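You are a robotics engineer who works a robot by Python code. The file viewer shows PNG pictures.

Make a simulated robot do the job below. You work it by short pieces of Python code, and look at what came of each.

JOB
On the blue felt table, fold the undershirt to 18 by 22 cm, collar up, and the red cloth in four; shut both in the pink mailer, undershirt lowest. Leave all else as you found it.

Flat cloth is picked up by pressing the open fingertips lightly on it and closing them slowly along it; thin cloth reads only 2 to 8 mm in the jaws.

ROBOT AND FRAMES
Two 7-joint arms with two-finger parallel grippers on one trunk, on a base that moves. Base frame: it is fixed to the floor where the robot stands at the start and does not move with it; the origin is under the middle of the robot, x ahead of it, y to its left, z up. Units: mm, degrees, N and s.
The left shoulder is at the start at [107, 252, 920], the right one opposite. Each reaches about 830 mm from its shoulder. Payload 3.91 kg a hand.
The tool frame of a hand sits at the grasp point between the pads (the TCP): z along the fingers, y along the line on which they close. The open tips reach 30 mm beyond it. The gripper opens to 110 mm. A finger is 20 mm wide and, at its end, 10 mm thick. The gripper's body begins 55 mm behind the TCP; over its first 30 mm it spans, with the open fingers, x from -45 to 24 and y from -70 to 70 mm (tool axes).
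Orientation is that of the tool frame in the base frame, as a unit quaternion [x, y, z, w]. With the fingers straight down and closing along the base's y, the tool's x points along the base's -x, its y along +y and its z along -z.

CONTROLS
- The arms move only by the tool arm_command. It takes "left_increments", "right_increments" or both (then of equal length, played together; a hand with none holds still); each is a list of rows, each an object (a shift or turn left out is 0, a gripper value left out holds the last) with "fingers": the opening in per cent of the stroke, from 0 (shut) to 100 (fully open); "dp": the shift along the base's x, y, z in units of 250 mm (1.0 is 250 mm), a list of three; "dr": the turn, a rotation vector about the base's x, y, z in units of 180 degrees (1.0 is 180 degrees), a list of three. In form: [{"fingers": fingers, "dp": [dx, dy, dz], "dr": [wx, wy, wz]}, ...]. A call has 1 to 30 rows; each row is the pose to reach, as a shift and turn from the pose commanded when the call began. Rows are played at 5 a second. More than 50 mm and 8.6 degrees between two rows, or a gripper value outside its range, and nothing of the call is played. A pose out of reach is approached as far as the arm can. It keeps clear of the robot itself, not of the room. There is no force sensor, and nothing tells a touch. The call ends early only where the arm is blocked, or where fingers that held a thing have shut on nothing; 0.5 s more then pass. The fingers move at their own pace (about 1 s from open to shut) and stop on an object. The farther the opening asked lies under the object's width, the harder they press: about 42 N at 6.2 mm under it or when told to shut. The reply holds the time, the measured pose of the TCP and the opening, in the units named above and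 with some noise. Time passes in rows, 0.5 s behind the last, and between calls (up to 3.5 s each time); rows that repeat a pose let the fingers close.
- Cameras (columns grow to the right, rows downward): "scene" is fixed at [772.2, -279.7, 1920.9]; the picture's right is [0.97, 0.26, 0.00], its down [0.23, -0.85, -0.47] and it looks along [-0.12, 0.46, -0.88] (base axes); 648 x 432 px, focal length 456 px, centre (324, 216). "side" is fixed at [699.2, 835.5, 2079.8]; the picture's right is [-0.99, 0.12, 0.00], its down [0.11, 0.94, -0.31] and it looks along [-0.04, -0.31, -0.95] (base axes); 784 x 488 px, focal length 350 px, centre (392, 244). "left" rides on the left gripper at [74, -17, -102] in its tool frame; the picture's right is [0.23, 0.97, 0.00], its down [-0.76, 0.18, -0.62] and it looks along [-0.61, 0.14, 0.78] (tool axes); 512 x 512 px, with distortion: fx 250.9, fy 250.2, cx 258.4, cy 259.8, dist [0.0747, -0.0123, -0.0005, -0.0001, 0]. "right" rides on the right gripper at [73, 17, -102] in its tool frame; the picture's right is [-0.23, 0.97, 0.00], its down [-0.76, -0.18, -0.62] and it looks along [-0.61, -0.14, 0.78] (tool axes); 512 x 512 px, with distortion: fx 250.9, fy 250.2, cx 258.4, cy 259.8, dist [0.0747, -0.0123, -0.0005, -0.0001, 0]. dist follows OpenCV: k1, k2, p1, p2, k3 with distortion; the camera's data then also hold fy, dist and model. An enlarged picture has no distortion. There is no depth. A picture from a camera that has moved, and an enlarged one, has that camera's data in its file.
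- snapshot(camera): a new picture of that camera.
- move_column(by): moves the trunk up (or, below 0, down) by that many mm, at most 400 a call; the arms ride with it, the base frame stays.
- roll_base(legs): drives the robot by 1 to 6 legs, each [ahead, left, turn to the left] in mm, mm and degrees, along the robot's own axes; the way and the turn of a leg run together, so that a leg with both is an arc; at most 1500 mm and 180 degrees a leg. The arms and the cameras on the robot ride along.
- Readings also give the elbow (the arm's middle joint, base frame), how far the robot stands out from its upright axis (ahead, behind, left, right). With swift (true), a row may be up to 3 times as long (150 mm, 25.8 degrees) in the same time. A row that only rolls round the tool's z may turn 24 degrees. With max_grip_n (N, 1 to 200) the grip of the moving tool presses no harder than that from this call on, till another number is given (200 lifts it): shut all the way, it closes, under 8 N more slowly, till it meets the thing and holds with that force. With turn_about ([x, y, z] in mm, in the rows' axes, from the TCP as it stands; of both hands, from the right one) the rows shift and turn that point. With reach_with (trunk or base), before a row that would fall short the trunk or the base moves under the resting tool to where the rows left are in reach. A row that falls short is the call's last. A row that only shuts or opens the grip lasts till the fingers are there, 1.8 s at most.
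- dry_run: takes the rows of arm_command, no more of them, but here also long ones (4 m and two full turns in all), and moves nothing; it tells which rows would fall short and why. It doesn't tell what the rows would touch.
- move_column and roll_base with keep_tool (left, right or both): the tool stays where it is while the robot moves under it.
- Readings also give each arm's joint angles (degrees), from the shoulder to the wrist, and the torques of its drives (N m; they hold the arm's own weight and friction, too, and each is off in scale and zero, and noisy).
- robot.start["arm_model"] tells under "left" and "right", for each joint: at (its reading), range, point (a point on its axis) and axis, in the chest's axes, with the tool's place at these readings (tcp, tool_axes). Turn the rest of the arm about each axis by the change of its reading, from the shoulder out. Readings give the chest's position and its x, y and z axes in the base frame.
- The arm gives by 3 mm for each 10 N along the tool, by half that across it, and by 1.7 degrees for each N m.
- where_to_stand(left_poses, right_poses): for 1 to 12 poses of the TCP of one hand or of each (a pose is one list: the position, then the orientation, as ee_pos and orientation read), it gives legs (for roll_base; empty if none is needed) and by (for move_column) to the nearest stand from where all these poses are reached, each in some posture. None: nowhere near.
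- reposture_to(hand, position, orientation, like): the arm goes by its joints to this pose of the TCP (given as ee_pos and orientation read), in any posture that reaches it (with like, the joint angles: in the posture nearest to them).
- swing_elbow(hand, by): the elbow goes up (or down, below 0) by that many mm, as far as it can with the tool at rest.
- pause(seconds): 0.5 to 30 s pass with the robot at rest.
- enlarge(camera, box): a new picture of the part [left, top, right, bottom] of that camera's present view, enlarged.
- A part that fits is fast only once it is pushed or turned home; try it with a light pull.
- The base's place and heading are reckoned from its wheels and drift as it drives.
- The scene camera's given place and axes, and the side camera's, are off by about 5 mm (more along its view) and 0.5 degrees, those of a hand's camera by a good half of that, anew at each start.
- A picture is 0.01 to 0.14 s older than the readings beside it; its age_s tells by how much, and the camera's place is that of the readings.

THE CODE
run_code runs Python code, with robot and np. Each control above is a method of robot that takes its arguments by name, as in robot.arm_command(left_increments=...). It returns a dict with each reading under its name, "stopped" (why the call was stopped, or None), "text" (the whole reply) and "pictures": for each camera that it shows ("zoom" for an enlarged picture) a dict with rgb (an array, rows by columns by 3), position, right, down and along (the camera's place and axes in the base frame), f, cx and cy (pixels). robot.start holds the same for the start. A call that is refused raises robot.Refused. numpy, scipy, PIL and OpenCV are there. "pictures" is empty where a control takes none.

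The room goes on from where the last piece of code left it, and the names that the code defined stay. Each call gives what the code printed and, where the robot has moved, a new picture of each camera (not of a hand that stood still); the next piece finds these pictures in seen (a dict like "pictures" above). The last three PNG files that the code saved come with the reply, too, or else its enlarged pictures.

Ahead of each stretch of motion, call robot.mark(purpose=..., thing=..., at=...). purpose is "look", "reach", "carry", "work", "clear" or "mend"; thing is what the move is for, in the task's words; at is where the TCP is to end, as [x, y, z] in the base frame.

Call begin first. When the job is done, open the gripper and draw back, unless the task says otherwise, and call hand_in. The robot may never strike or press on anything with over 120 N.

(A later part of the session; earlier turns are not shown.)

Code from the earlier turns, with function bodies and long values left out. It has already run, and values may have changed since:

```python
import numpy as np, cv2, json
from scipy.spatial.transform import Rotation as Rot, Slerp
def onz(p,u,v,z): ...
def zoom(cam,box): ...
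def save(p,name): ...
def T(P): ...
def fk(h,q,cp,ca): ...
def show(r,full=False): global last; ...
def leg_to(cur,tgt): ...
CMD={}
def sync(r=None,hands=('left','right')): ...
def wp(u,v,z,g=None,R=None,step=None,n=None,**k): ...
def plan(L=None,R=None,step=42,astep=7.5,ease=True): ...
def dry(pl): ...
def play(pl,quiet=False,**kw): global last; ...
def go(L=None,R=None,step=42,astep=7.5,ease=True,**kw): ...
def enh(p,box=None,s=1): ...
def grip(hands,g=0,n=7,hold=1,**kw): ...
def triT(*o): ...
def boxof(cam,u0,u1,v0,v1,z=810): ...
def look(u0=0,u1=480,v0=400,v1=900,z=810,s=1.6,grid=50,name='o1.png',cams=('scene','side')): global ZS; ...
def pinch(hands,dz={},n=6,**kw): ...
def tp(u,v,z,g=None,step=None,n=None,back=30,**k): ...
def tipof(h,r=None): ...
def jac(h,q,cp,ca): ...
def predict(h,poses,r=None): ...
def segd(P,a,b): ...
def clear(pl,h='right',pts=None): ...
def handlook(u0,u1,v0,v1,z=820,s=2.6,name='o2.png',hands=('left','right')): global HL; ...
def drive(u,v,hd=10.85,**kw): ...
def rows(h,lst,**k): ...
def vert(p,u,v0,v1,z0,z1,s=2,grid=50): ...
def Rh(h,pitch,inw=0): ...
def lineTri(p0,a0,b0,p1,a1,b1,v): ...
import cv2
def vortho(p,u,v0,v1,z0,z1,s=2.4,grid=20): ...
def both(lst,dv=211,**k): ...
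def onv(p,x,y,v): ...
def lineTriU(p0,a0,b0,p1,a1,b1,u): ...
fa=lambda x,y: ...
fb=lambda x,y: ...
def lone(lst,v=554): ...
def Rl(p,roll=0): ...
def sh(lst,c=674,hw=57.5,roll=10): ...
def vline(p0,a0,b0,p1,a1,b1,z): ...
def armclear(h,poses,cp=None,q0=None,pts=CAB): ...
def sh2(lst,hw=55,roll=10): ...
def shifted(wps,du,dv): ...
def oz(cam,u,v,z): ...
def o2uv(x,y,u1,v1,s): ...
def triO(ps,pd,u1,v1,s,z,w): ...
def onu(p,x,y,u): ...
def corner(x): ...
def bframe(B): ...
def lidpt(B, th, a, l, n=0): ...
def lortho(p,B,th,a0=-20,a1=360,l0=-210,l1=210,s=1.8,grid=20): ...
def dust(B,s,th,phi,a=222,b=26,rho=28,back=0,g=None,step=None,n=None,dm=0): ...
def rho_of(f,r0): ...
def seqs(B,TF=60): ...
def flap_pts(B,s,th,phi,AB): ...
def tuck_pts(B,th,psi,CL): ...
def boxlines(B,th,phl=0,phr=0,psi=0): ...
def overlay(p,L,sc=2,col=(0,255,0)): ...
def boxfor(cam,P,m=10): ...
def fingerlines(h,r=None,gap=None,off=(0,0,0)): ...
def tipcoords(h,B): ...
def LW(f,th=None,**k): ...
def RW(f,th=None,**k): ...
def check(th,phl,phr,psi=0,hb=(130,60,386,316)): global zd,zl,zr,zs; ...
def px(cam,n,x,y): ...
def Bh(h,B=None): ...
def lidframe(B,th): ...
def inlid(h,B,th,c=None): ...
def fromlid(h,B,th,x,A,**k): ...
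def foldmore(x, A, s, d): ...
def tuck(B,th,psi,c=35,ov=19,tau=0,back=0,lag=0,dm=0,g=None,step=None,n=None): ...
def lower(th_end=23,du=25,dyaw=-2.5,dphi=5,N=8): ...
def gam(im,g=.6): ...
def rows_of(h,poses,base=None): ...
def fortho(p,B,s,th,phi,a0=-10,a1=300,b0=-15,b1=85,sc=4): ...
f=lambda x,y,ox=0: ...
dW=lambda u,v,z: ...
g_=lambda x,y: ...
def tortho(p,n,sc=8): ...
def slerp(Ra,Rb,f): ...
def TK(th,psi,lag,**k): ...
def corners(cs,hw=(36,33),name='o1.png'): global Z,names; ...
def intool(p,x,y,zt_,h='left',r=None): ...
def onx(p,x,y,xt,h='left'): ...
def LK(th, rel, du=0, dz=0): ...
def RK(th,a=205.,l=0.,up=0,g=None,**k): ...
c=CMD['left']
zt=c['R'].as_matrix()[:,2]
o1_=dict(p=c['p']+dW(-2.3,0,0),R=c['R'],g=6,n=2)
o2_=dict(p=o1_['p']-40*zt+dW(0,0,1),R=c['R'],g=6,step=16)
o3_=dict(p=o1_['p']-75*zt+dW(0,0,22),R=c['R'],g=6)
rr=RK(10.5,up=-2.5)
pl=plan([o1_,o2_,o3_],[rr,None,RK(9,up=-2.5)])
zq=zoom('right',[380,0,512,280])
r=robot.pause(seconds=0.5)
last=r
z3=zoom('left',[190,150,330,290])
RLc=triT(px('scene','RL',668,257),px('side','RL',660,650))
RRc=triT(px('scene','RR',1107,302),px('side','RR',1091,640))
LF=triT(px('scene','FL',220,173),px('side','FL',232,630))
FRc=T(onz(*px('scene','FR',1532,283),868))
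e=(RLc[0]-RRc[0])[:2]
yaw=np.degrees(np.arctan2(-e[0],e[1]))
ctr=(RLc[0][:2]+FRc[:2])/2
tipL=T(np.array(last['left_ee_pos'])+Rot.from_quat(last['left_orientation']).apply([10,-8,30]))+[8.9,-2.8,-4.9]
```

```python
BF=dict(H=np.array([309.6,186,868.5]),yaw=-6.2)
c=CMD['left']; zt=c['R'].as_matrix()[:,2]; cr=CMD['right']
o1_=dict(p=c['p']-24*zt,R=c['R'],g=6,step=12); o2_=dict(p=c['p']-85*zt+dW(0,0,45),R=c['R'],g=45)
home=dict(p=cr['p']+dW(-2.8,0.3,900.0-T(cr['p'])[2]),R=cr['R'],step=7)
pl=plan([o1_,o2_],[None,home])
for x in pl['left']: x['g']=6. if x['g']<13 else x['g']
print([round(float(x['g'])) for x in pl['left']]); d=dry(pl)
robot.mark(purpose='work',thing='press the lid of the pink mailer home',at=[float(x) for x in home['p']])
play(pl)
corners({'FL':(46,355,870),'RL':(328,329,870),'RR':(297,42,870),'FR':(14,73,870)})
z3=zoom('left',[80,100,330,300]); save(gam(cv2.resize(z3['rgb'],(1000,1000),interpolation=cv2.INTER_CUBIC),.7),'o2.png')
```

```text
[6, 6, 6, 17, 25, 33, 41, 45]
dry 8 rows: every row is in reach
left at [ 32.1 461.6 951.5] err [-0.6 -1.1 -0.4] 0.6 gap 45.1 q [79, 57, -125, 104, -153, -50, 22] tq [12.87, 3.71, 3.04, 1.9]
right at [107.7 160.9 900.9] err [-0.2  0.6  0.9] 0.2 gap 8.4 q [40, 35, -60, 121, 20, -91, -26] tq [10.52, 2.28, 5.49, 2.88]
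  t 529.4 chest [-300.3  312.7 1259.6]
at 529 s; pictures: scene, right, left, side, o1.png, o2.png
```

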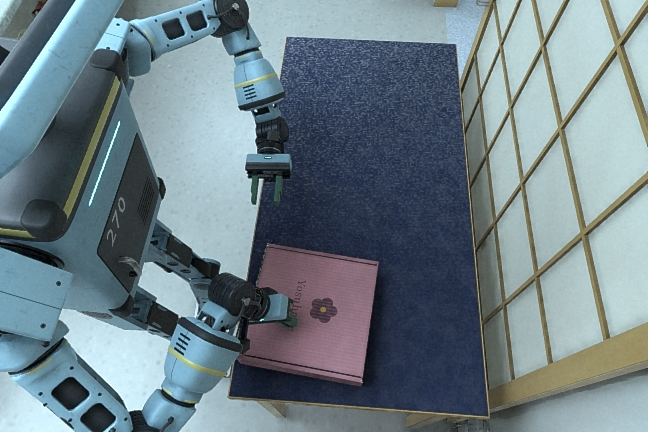

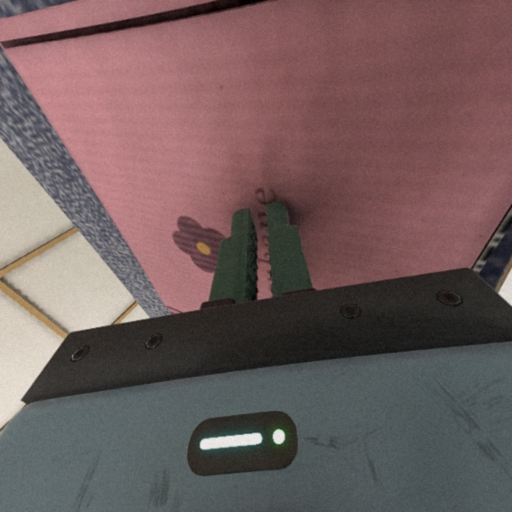

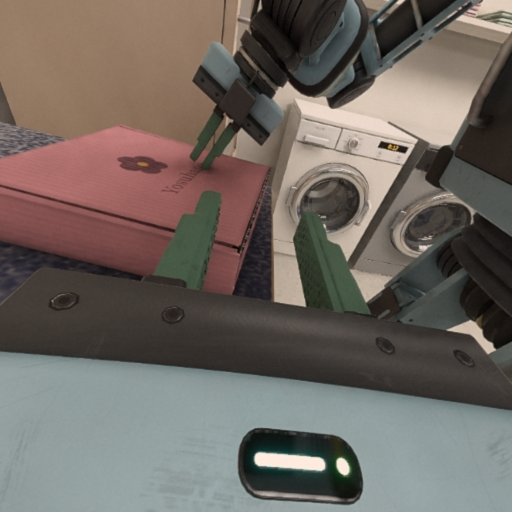

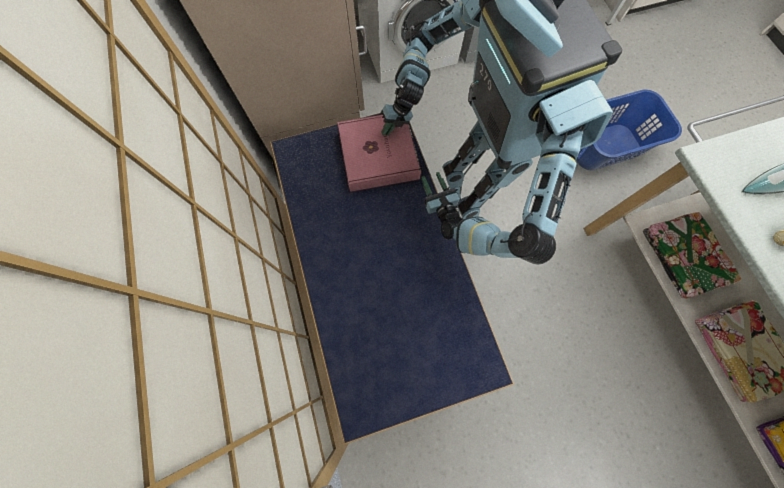

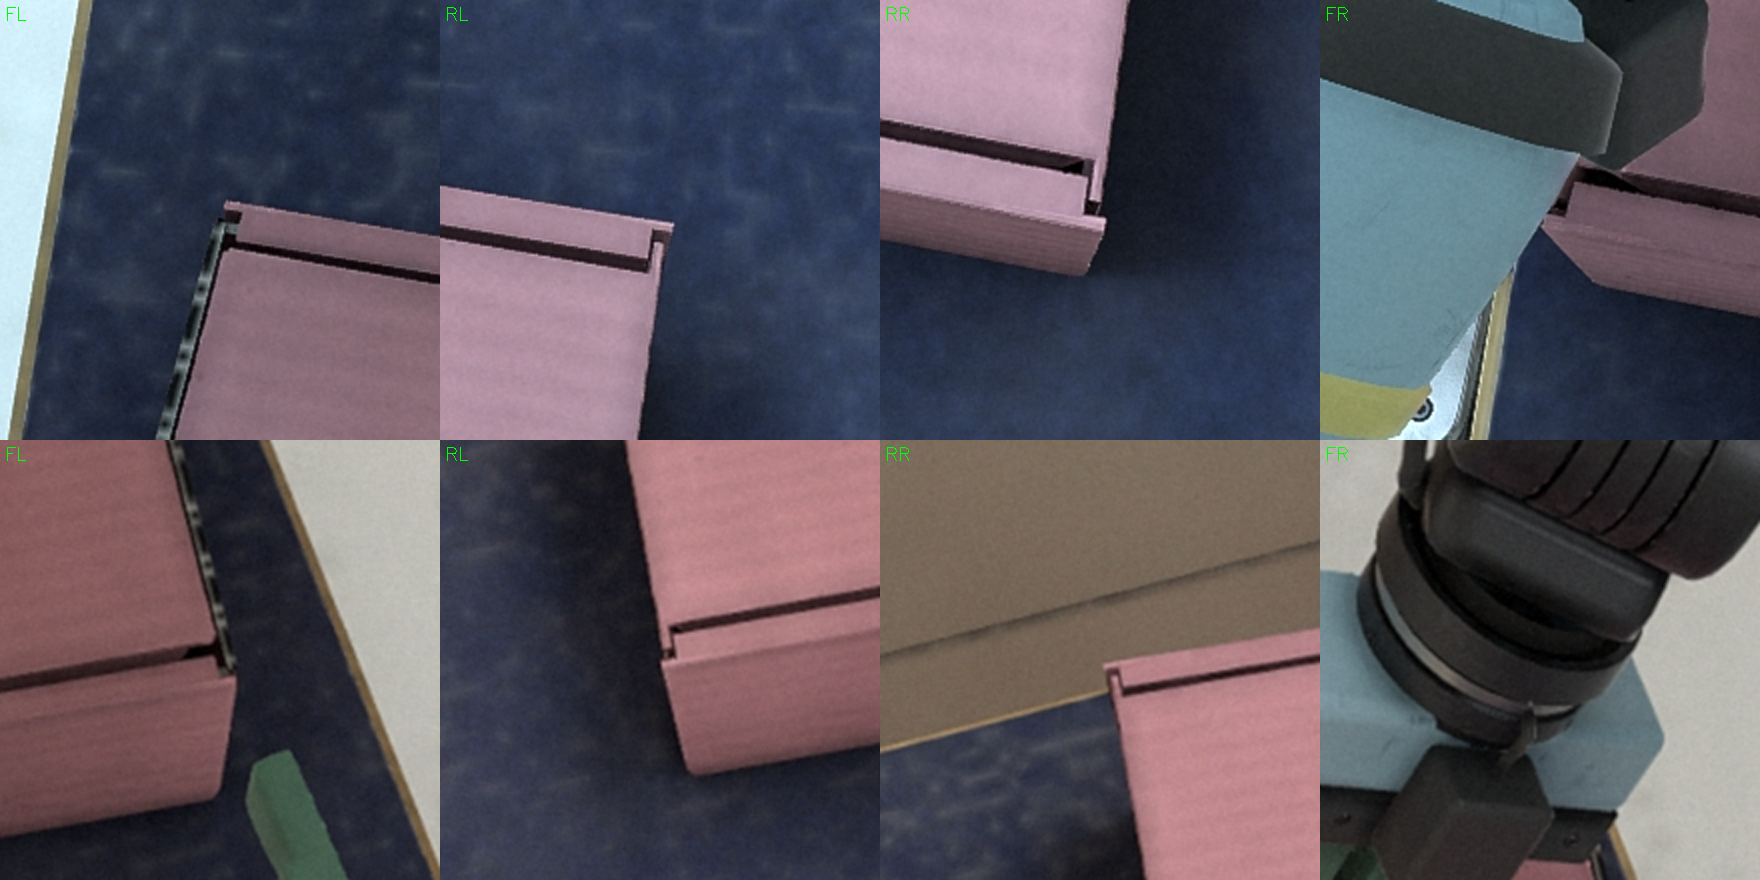

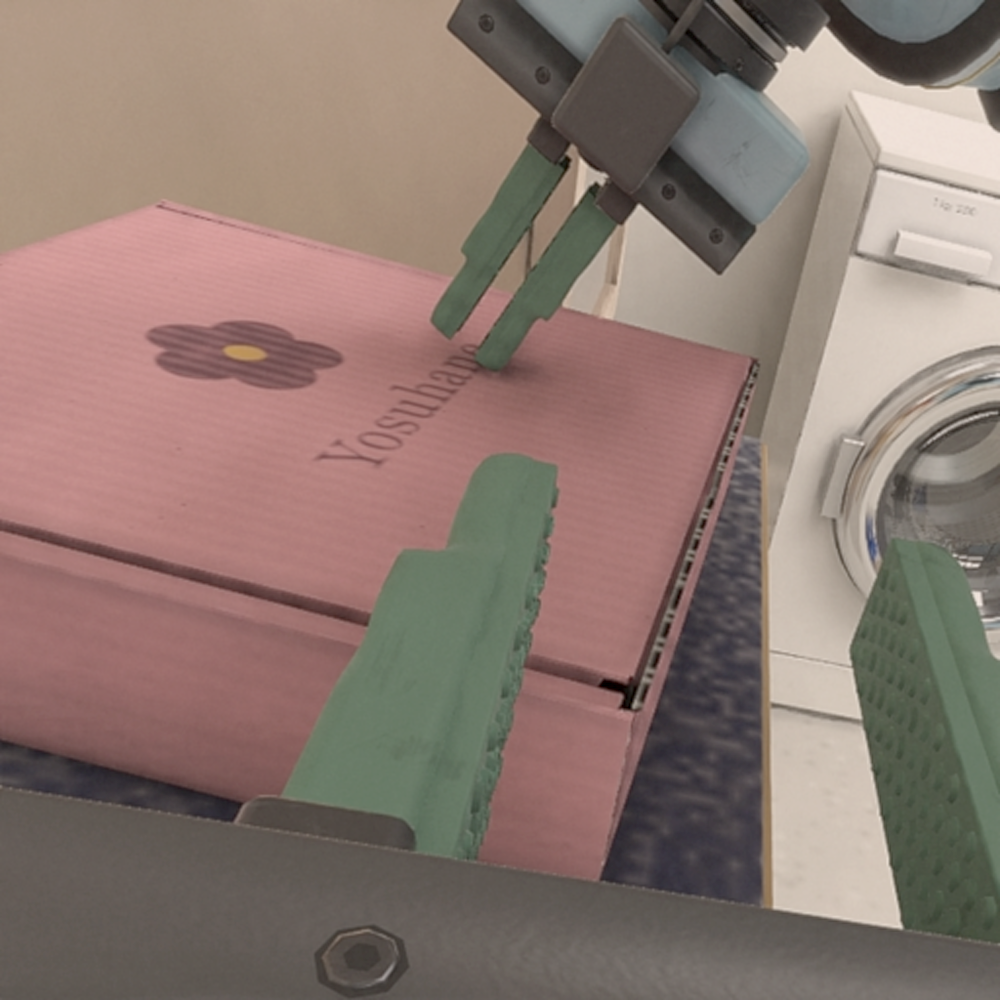

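```python
print('lid',triT(px('scene','FL',227,248),px('side','FL',213,641)),'wall',triT(px('scene','FL',226,202),px('side','FL',236,679)))
print('rear lid',triT(px('scene','RL',648,271),px('side','RL',672,624)),'rear wall',triT(px('scene','RL',674,224),px('side','RL',662,662)))
cr=CMD['right']
w1=dict(p=cr['p']+dW(0,0,25),R=cr['R'],g=13,step=14); w2=dict(p=cr['p']+dW(-10,-150,75),R=cr['R'],g=45)
pl=plan(None,[w1,w2]); d=dry(pl); print(armclear('right',pl['right'])[0])
```

```text
lid (array([ 47. , 349. , 870.4]), [1.0, 1.0]) wall (array([ 44.8, 360.5, 868.5]), [1.3, 1.3])
rear lid (array([323.8, 318.4, 868.9]), [1.7, 1.7]) rear wall (array([329.1, 328.9, 869.8]), [1.5, 1.5])
dry 7 rows: every row is in reach
[151, 147, 144, 140, 136, 132, 130]
at 529 s; pictures: scene, side
```

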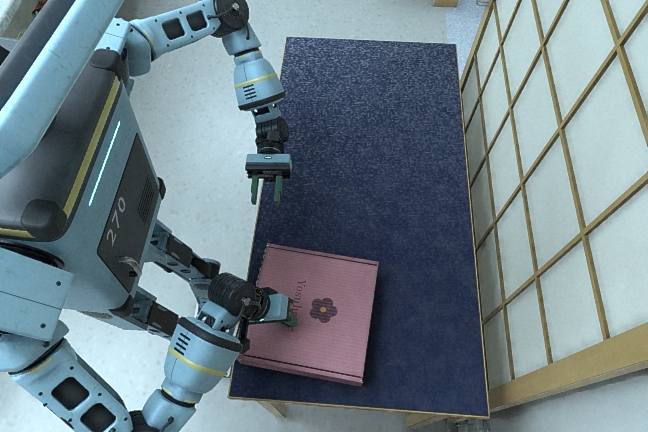

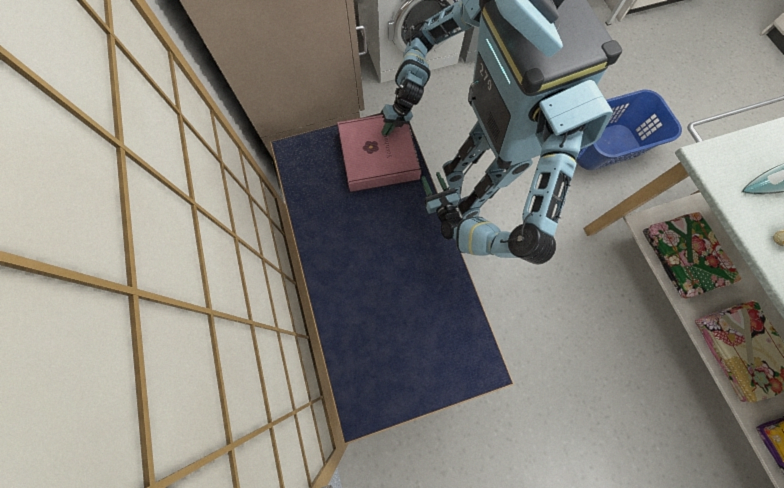

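```python
w0=dict(p=cr['p']+dW(0,0,-2.2),R=cr['R'],n=2)
robot.mark(purpose='work',thing='press the lid of the pink mailer home',at=[float(x) for x in w0['p']])
go(None,[w0])
w1=dict(p=cr['p']+dW(0,0,22),R=cr['R'],g=9,step=12); w2=dict(p=cr['p']+dW(-5,-150,80),R=cr['R'],g=60)
pl=plan(None,[w1,w2])
for x in pl['right']: x['g']=9. if x['g']<13 else x['g']
d=dry(pl); print(armclear('right',pl['right'])[0])
robot.mark(purpose='clear',thing='pink mailer',at=[float(x) for x in w2['p']])
if 'every row' in d['text']: play(pl)
corners({'FL':(46,355,870),'RL':(328,329,870),'RR':(297,42,870),'FR':(14,73,870)})
z3=zoom('left',[80,100,330,300]); save(gam(cv2.resize(z3['rgb'],(1000,1000),interpolation=cv2.INTER_CUBIC),.7),'o2.png')
```

```text
right at [107.7 161.  899.1] err [-0.2  0.7  1.3] 0.4 gap 8.4 q [40, 35, -60, 121, 20, -91, -26] tq [9.78, 1.8, 4.87, 2.82]
  t 530.0 chest [-300.2  312.6 1259.6]
dry 7 rows: every row is in reach
[152, 148, 145, 139, 134, 130, 128]
right at [102.6  11.2 979.5] err [-0.3  0.9 -0.5] 0.4 gap 60.1 q [38, 63, -44, 131, 42, -81, -34] tq [9.7, 7.44, 7.23, 2.64]
  t 531.9 chest [-299.8  312.6 1259.5]
at 532 s; pictures: scene, right, side, o1.png, o2.png
```

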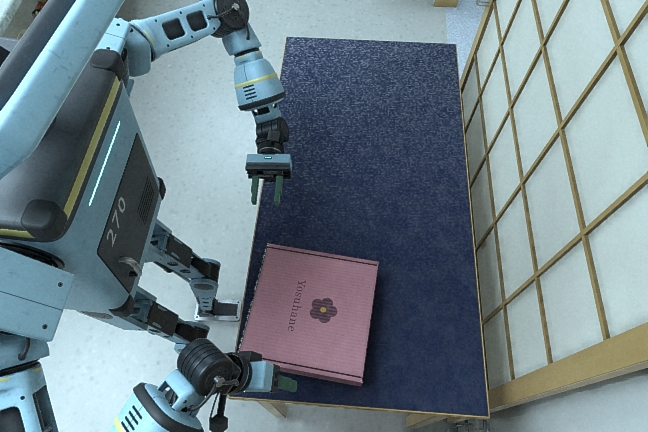

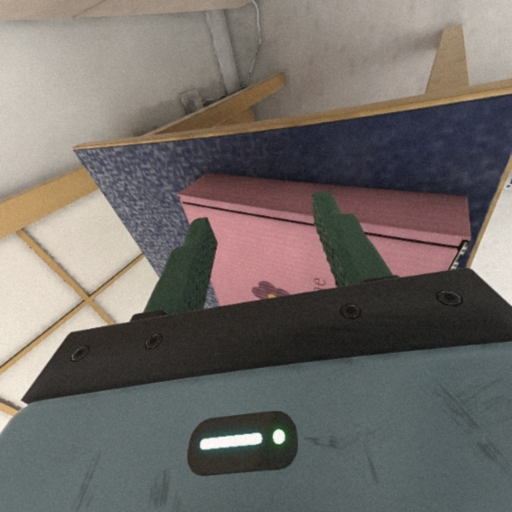

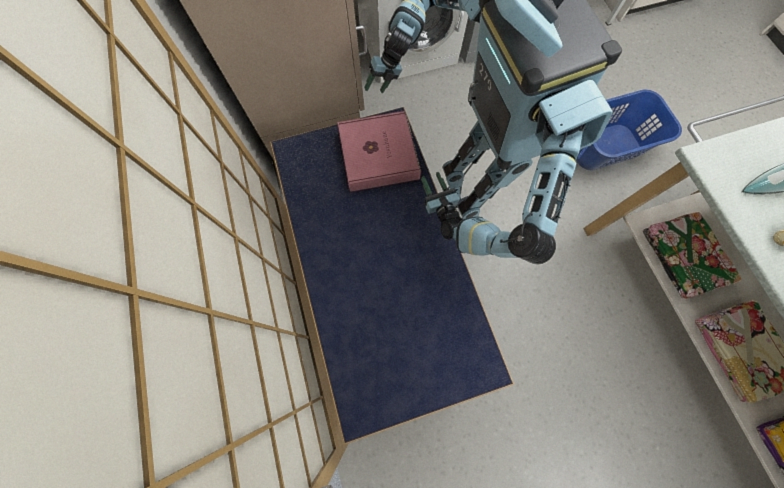

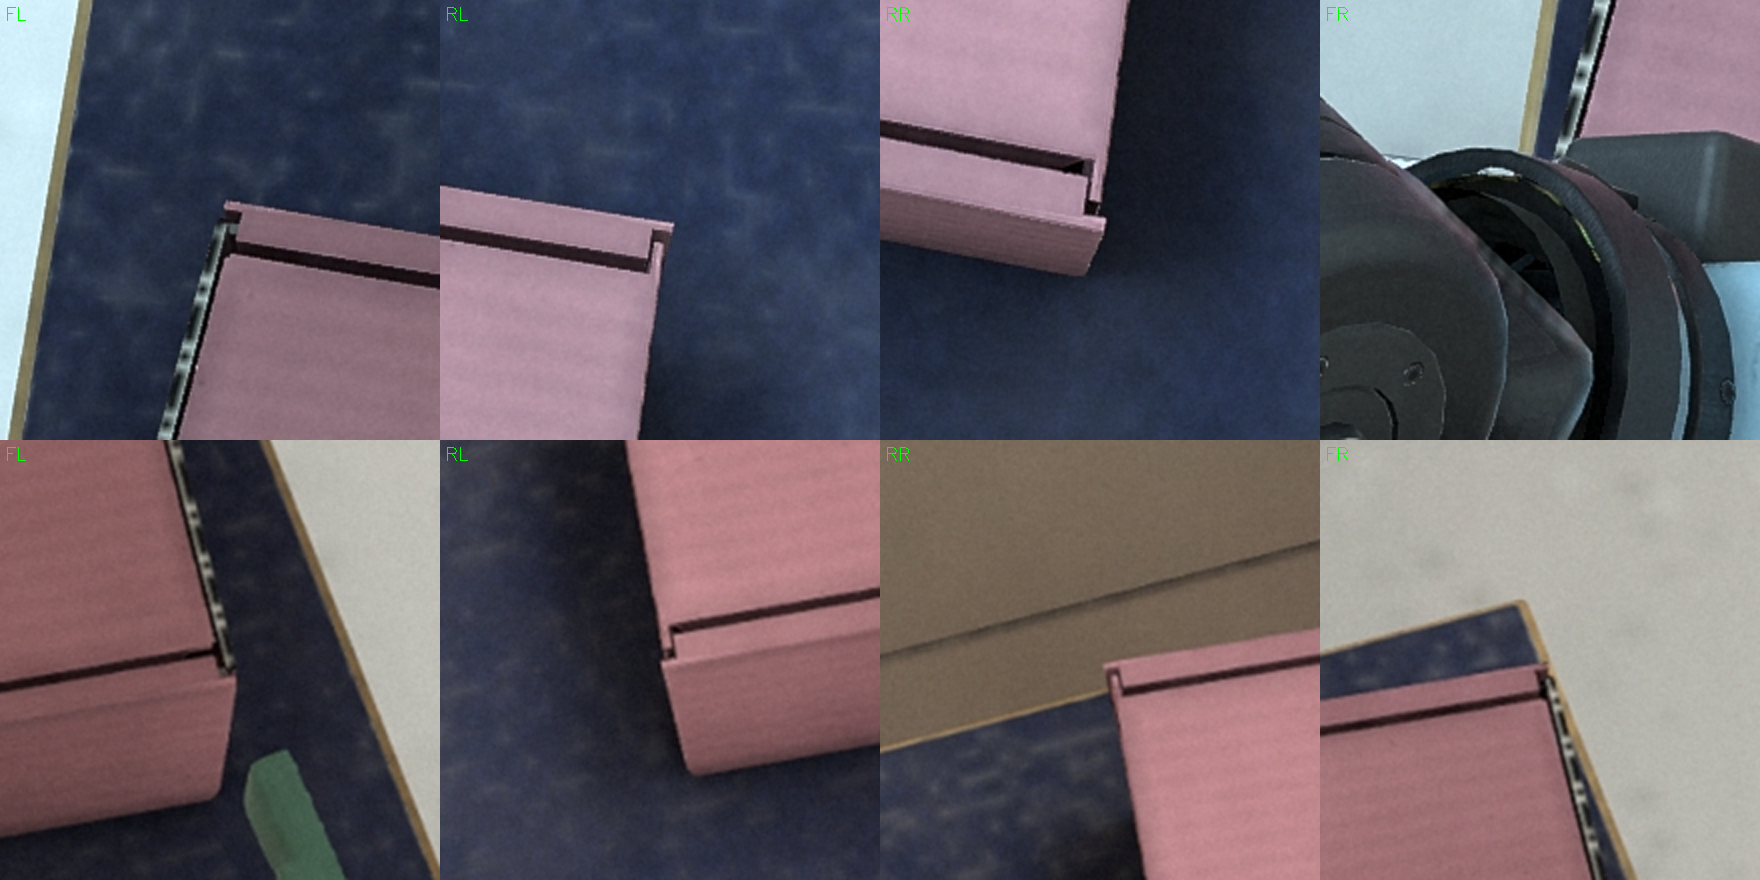

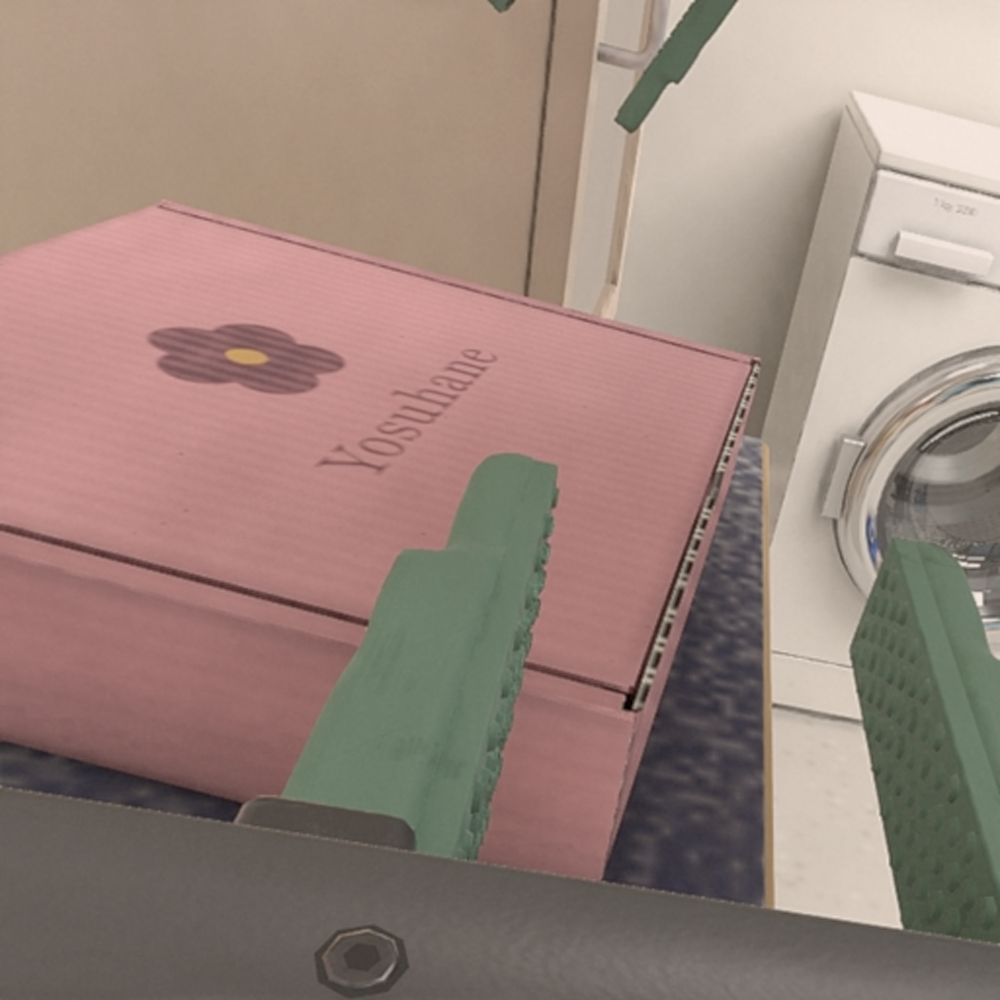

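```python
z3a=z3
r=robot.pause(seconds=5)
z3=zoom('left',[80,100,330,300])
save(np.hstack([gam(cv2.resize(z['rgb'][256:,256:],(700,700),interpolation=cv2.INTER_CUBIC),.7) for z in(z3a,z3)]),'o2.png')
now={c:robot.snapshot(camera=c)['pictures'][c]['rgb'] for c in('scene','side')}
st=robot.start['pictures']
top=np.hstack([st['side']['rgb'],now['side']]); bot=np.hstack([st['scene']['rgb'],now['scene']]); bot=np.pad(bot,((0,0),(0,top.shape[1]-bot.shape[1]),(0,0)))
save(np.vstack([top,bot]),'o1.png')
```

```text
at 537 s; pictures: scene, side, o2.png, o1.png
```

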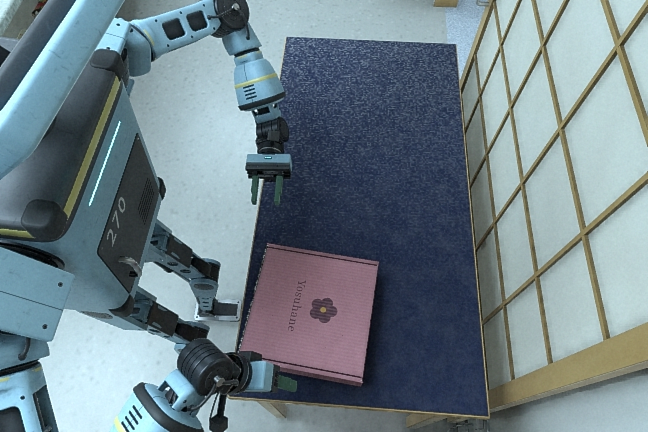

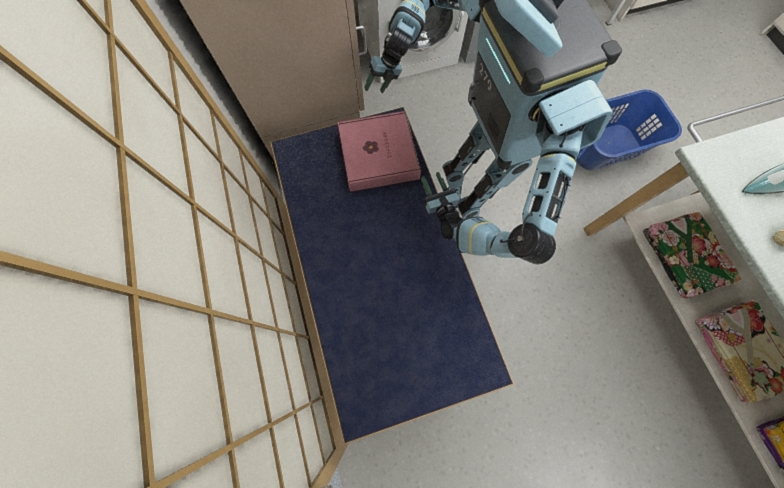

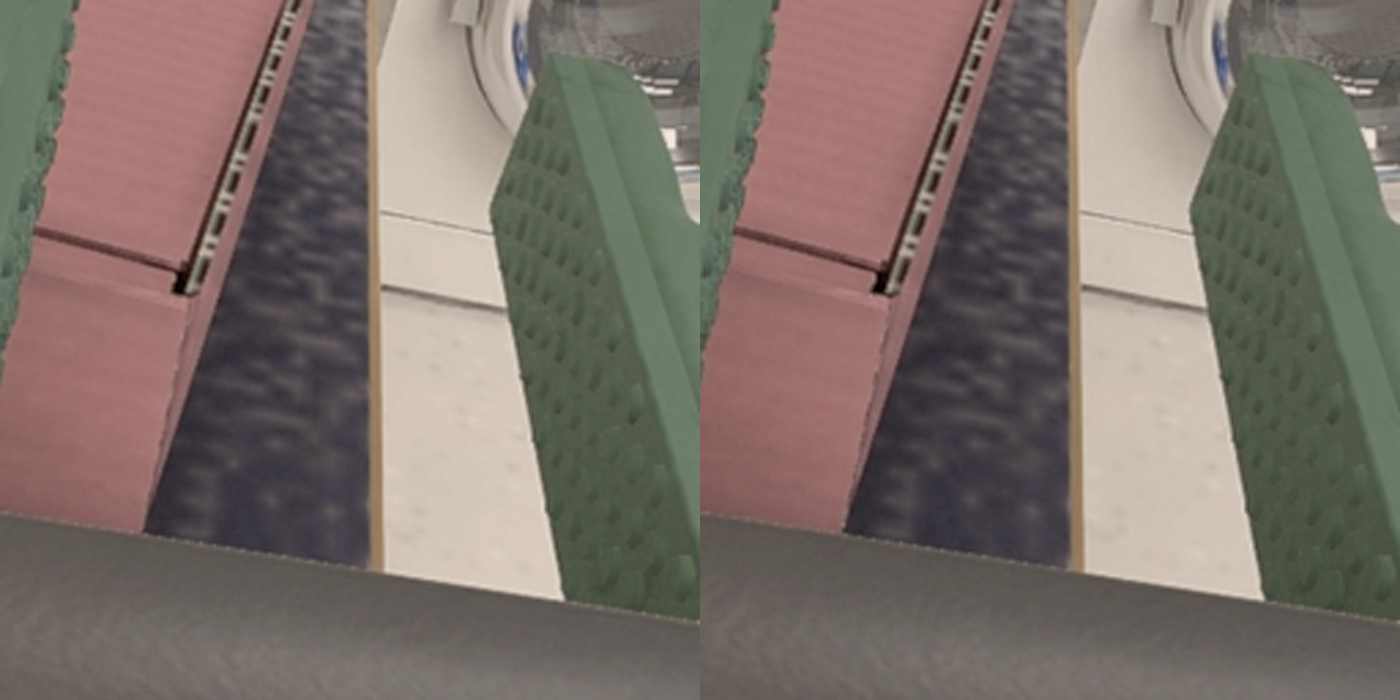

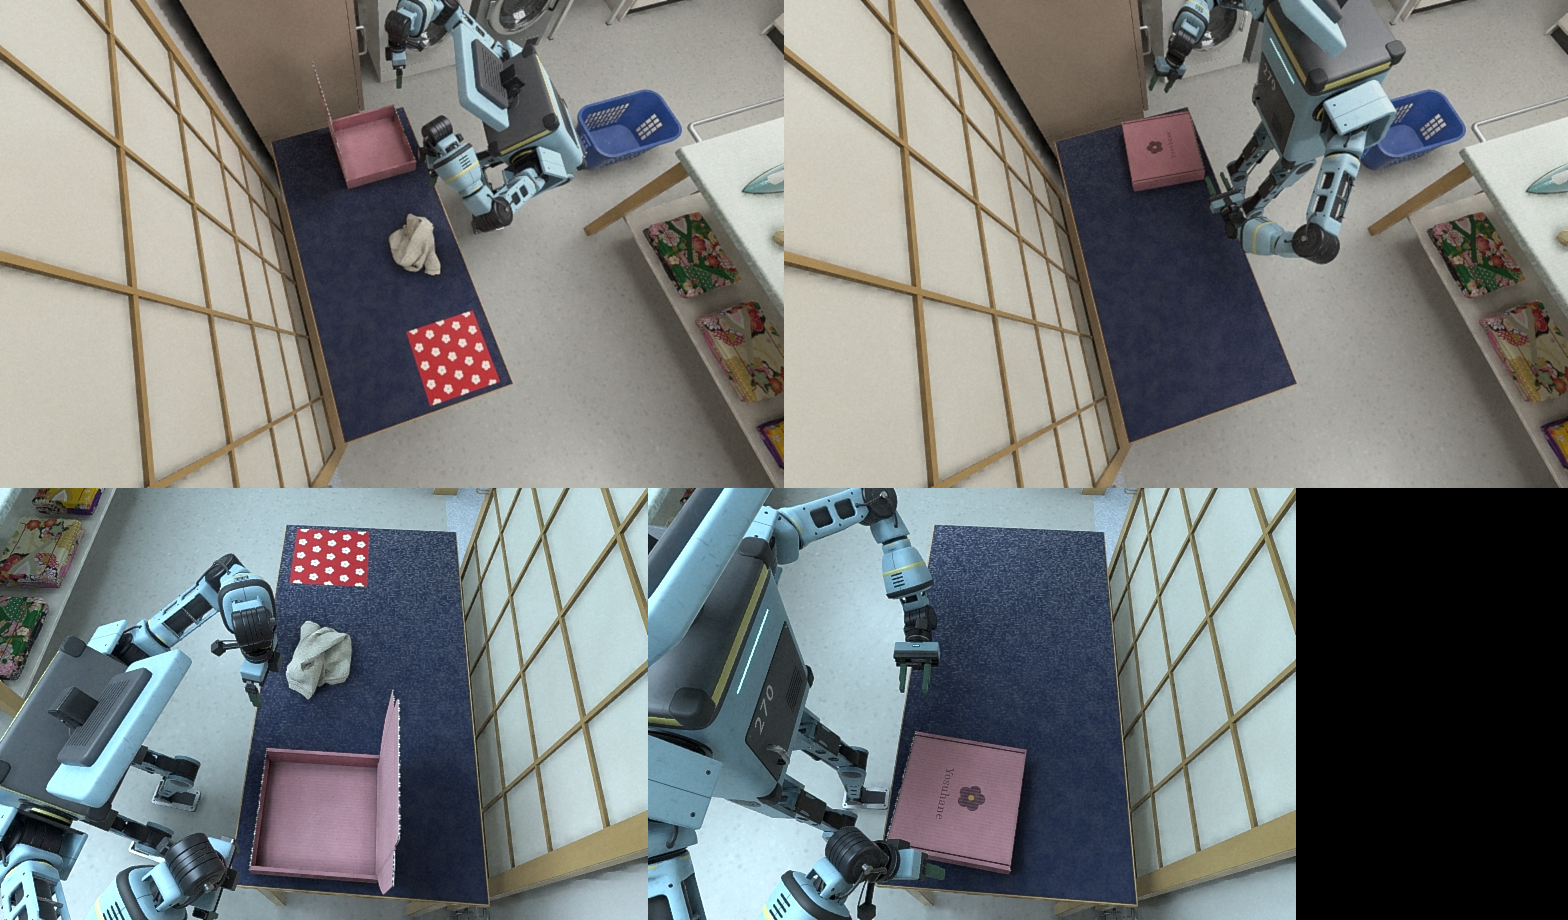

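Request:
hand_in()

```text
Handed in.
```

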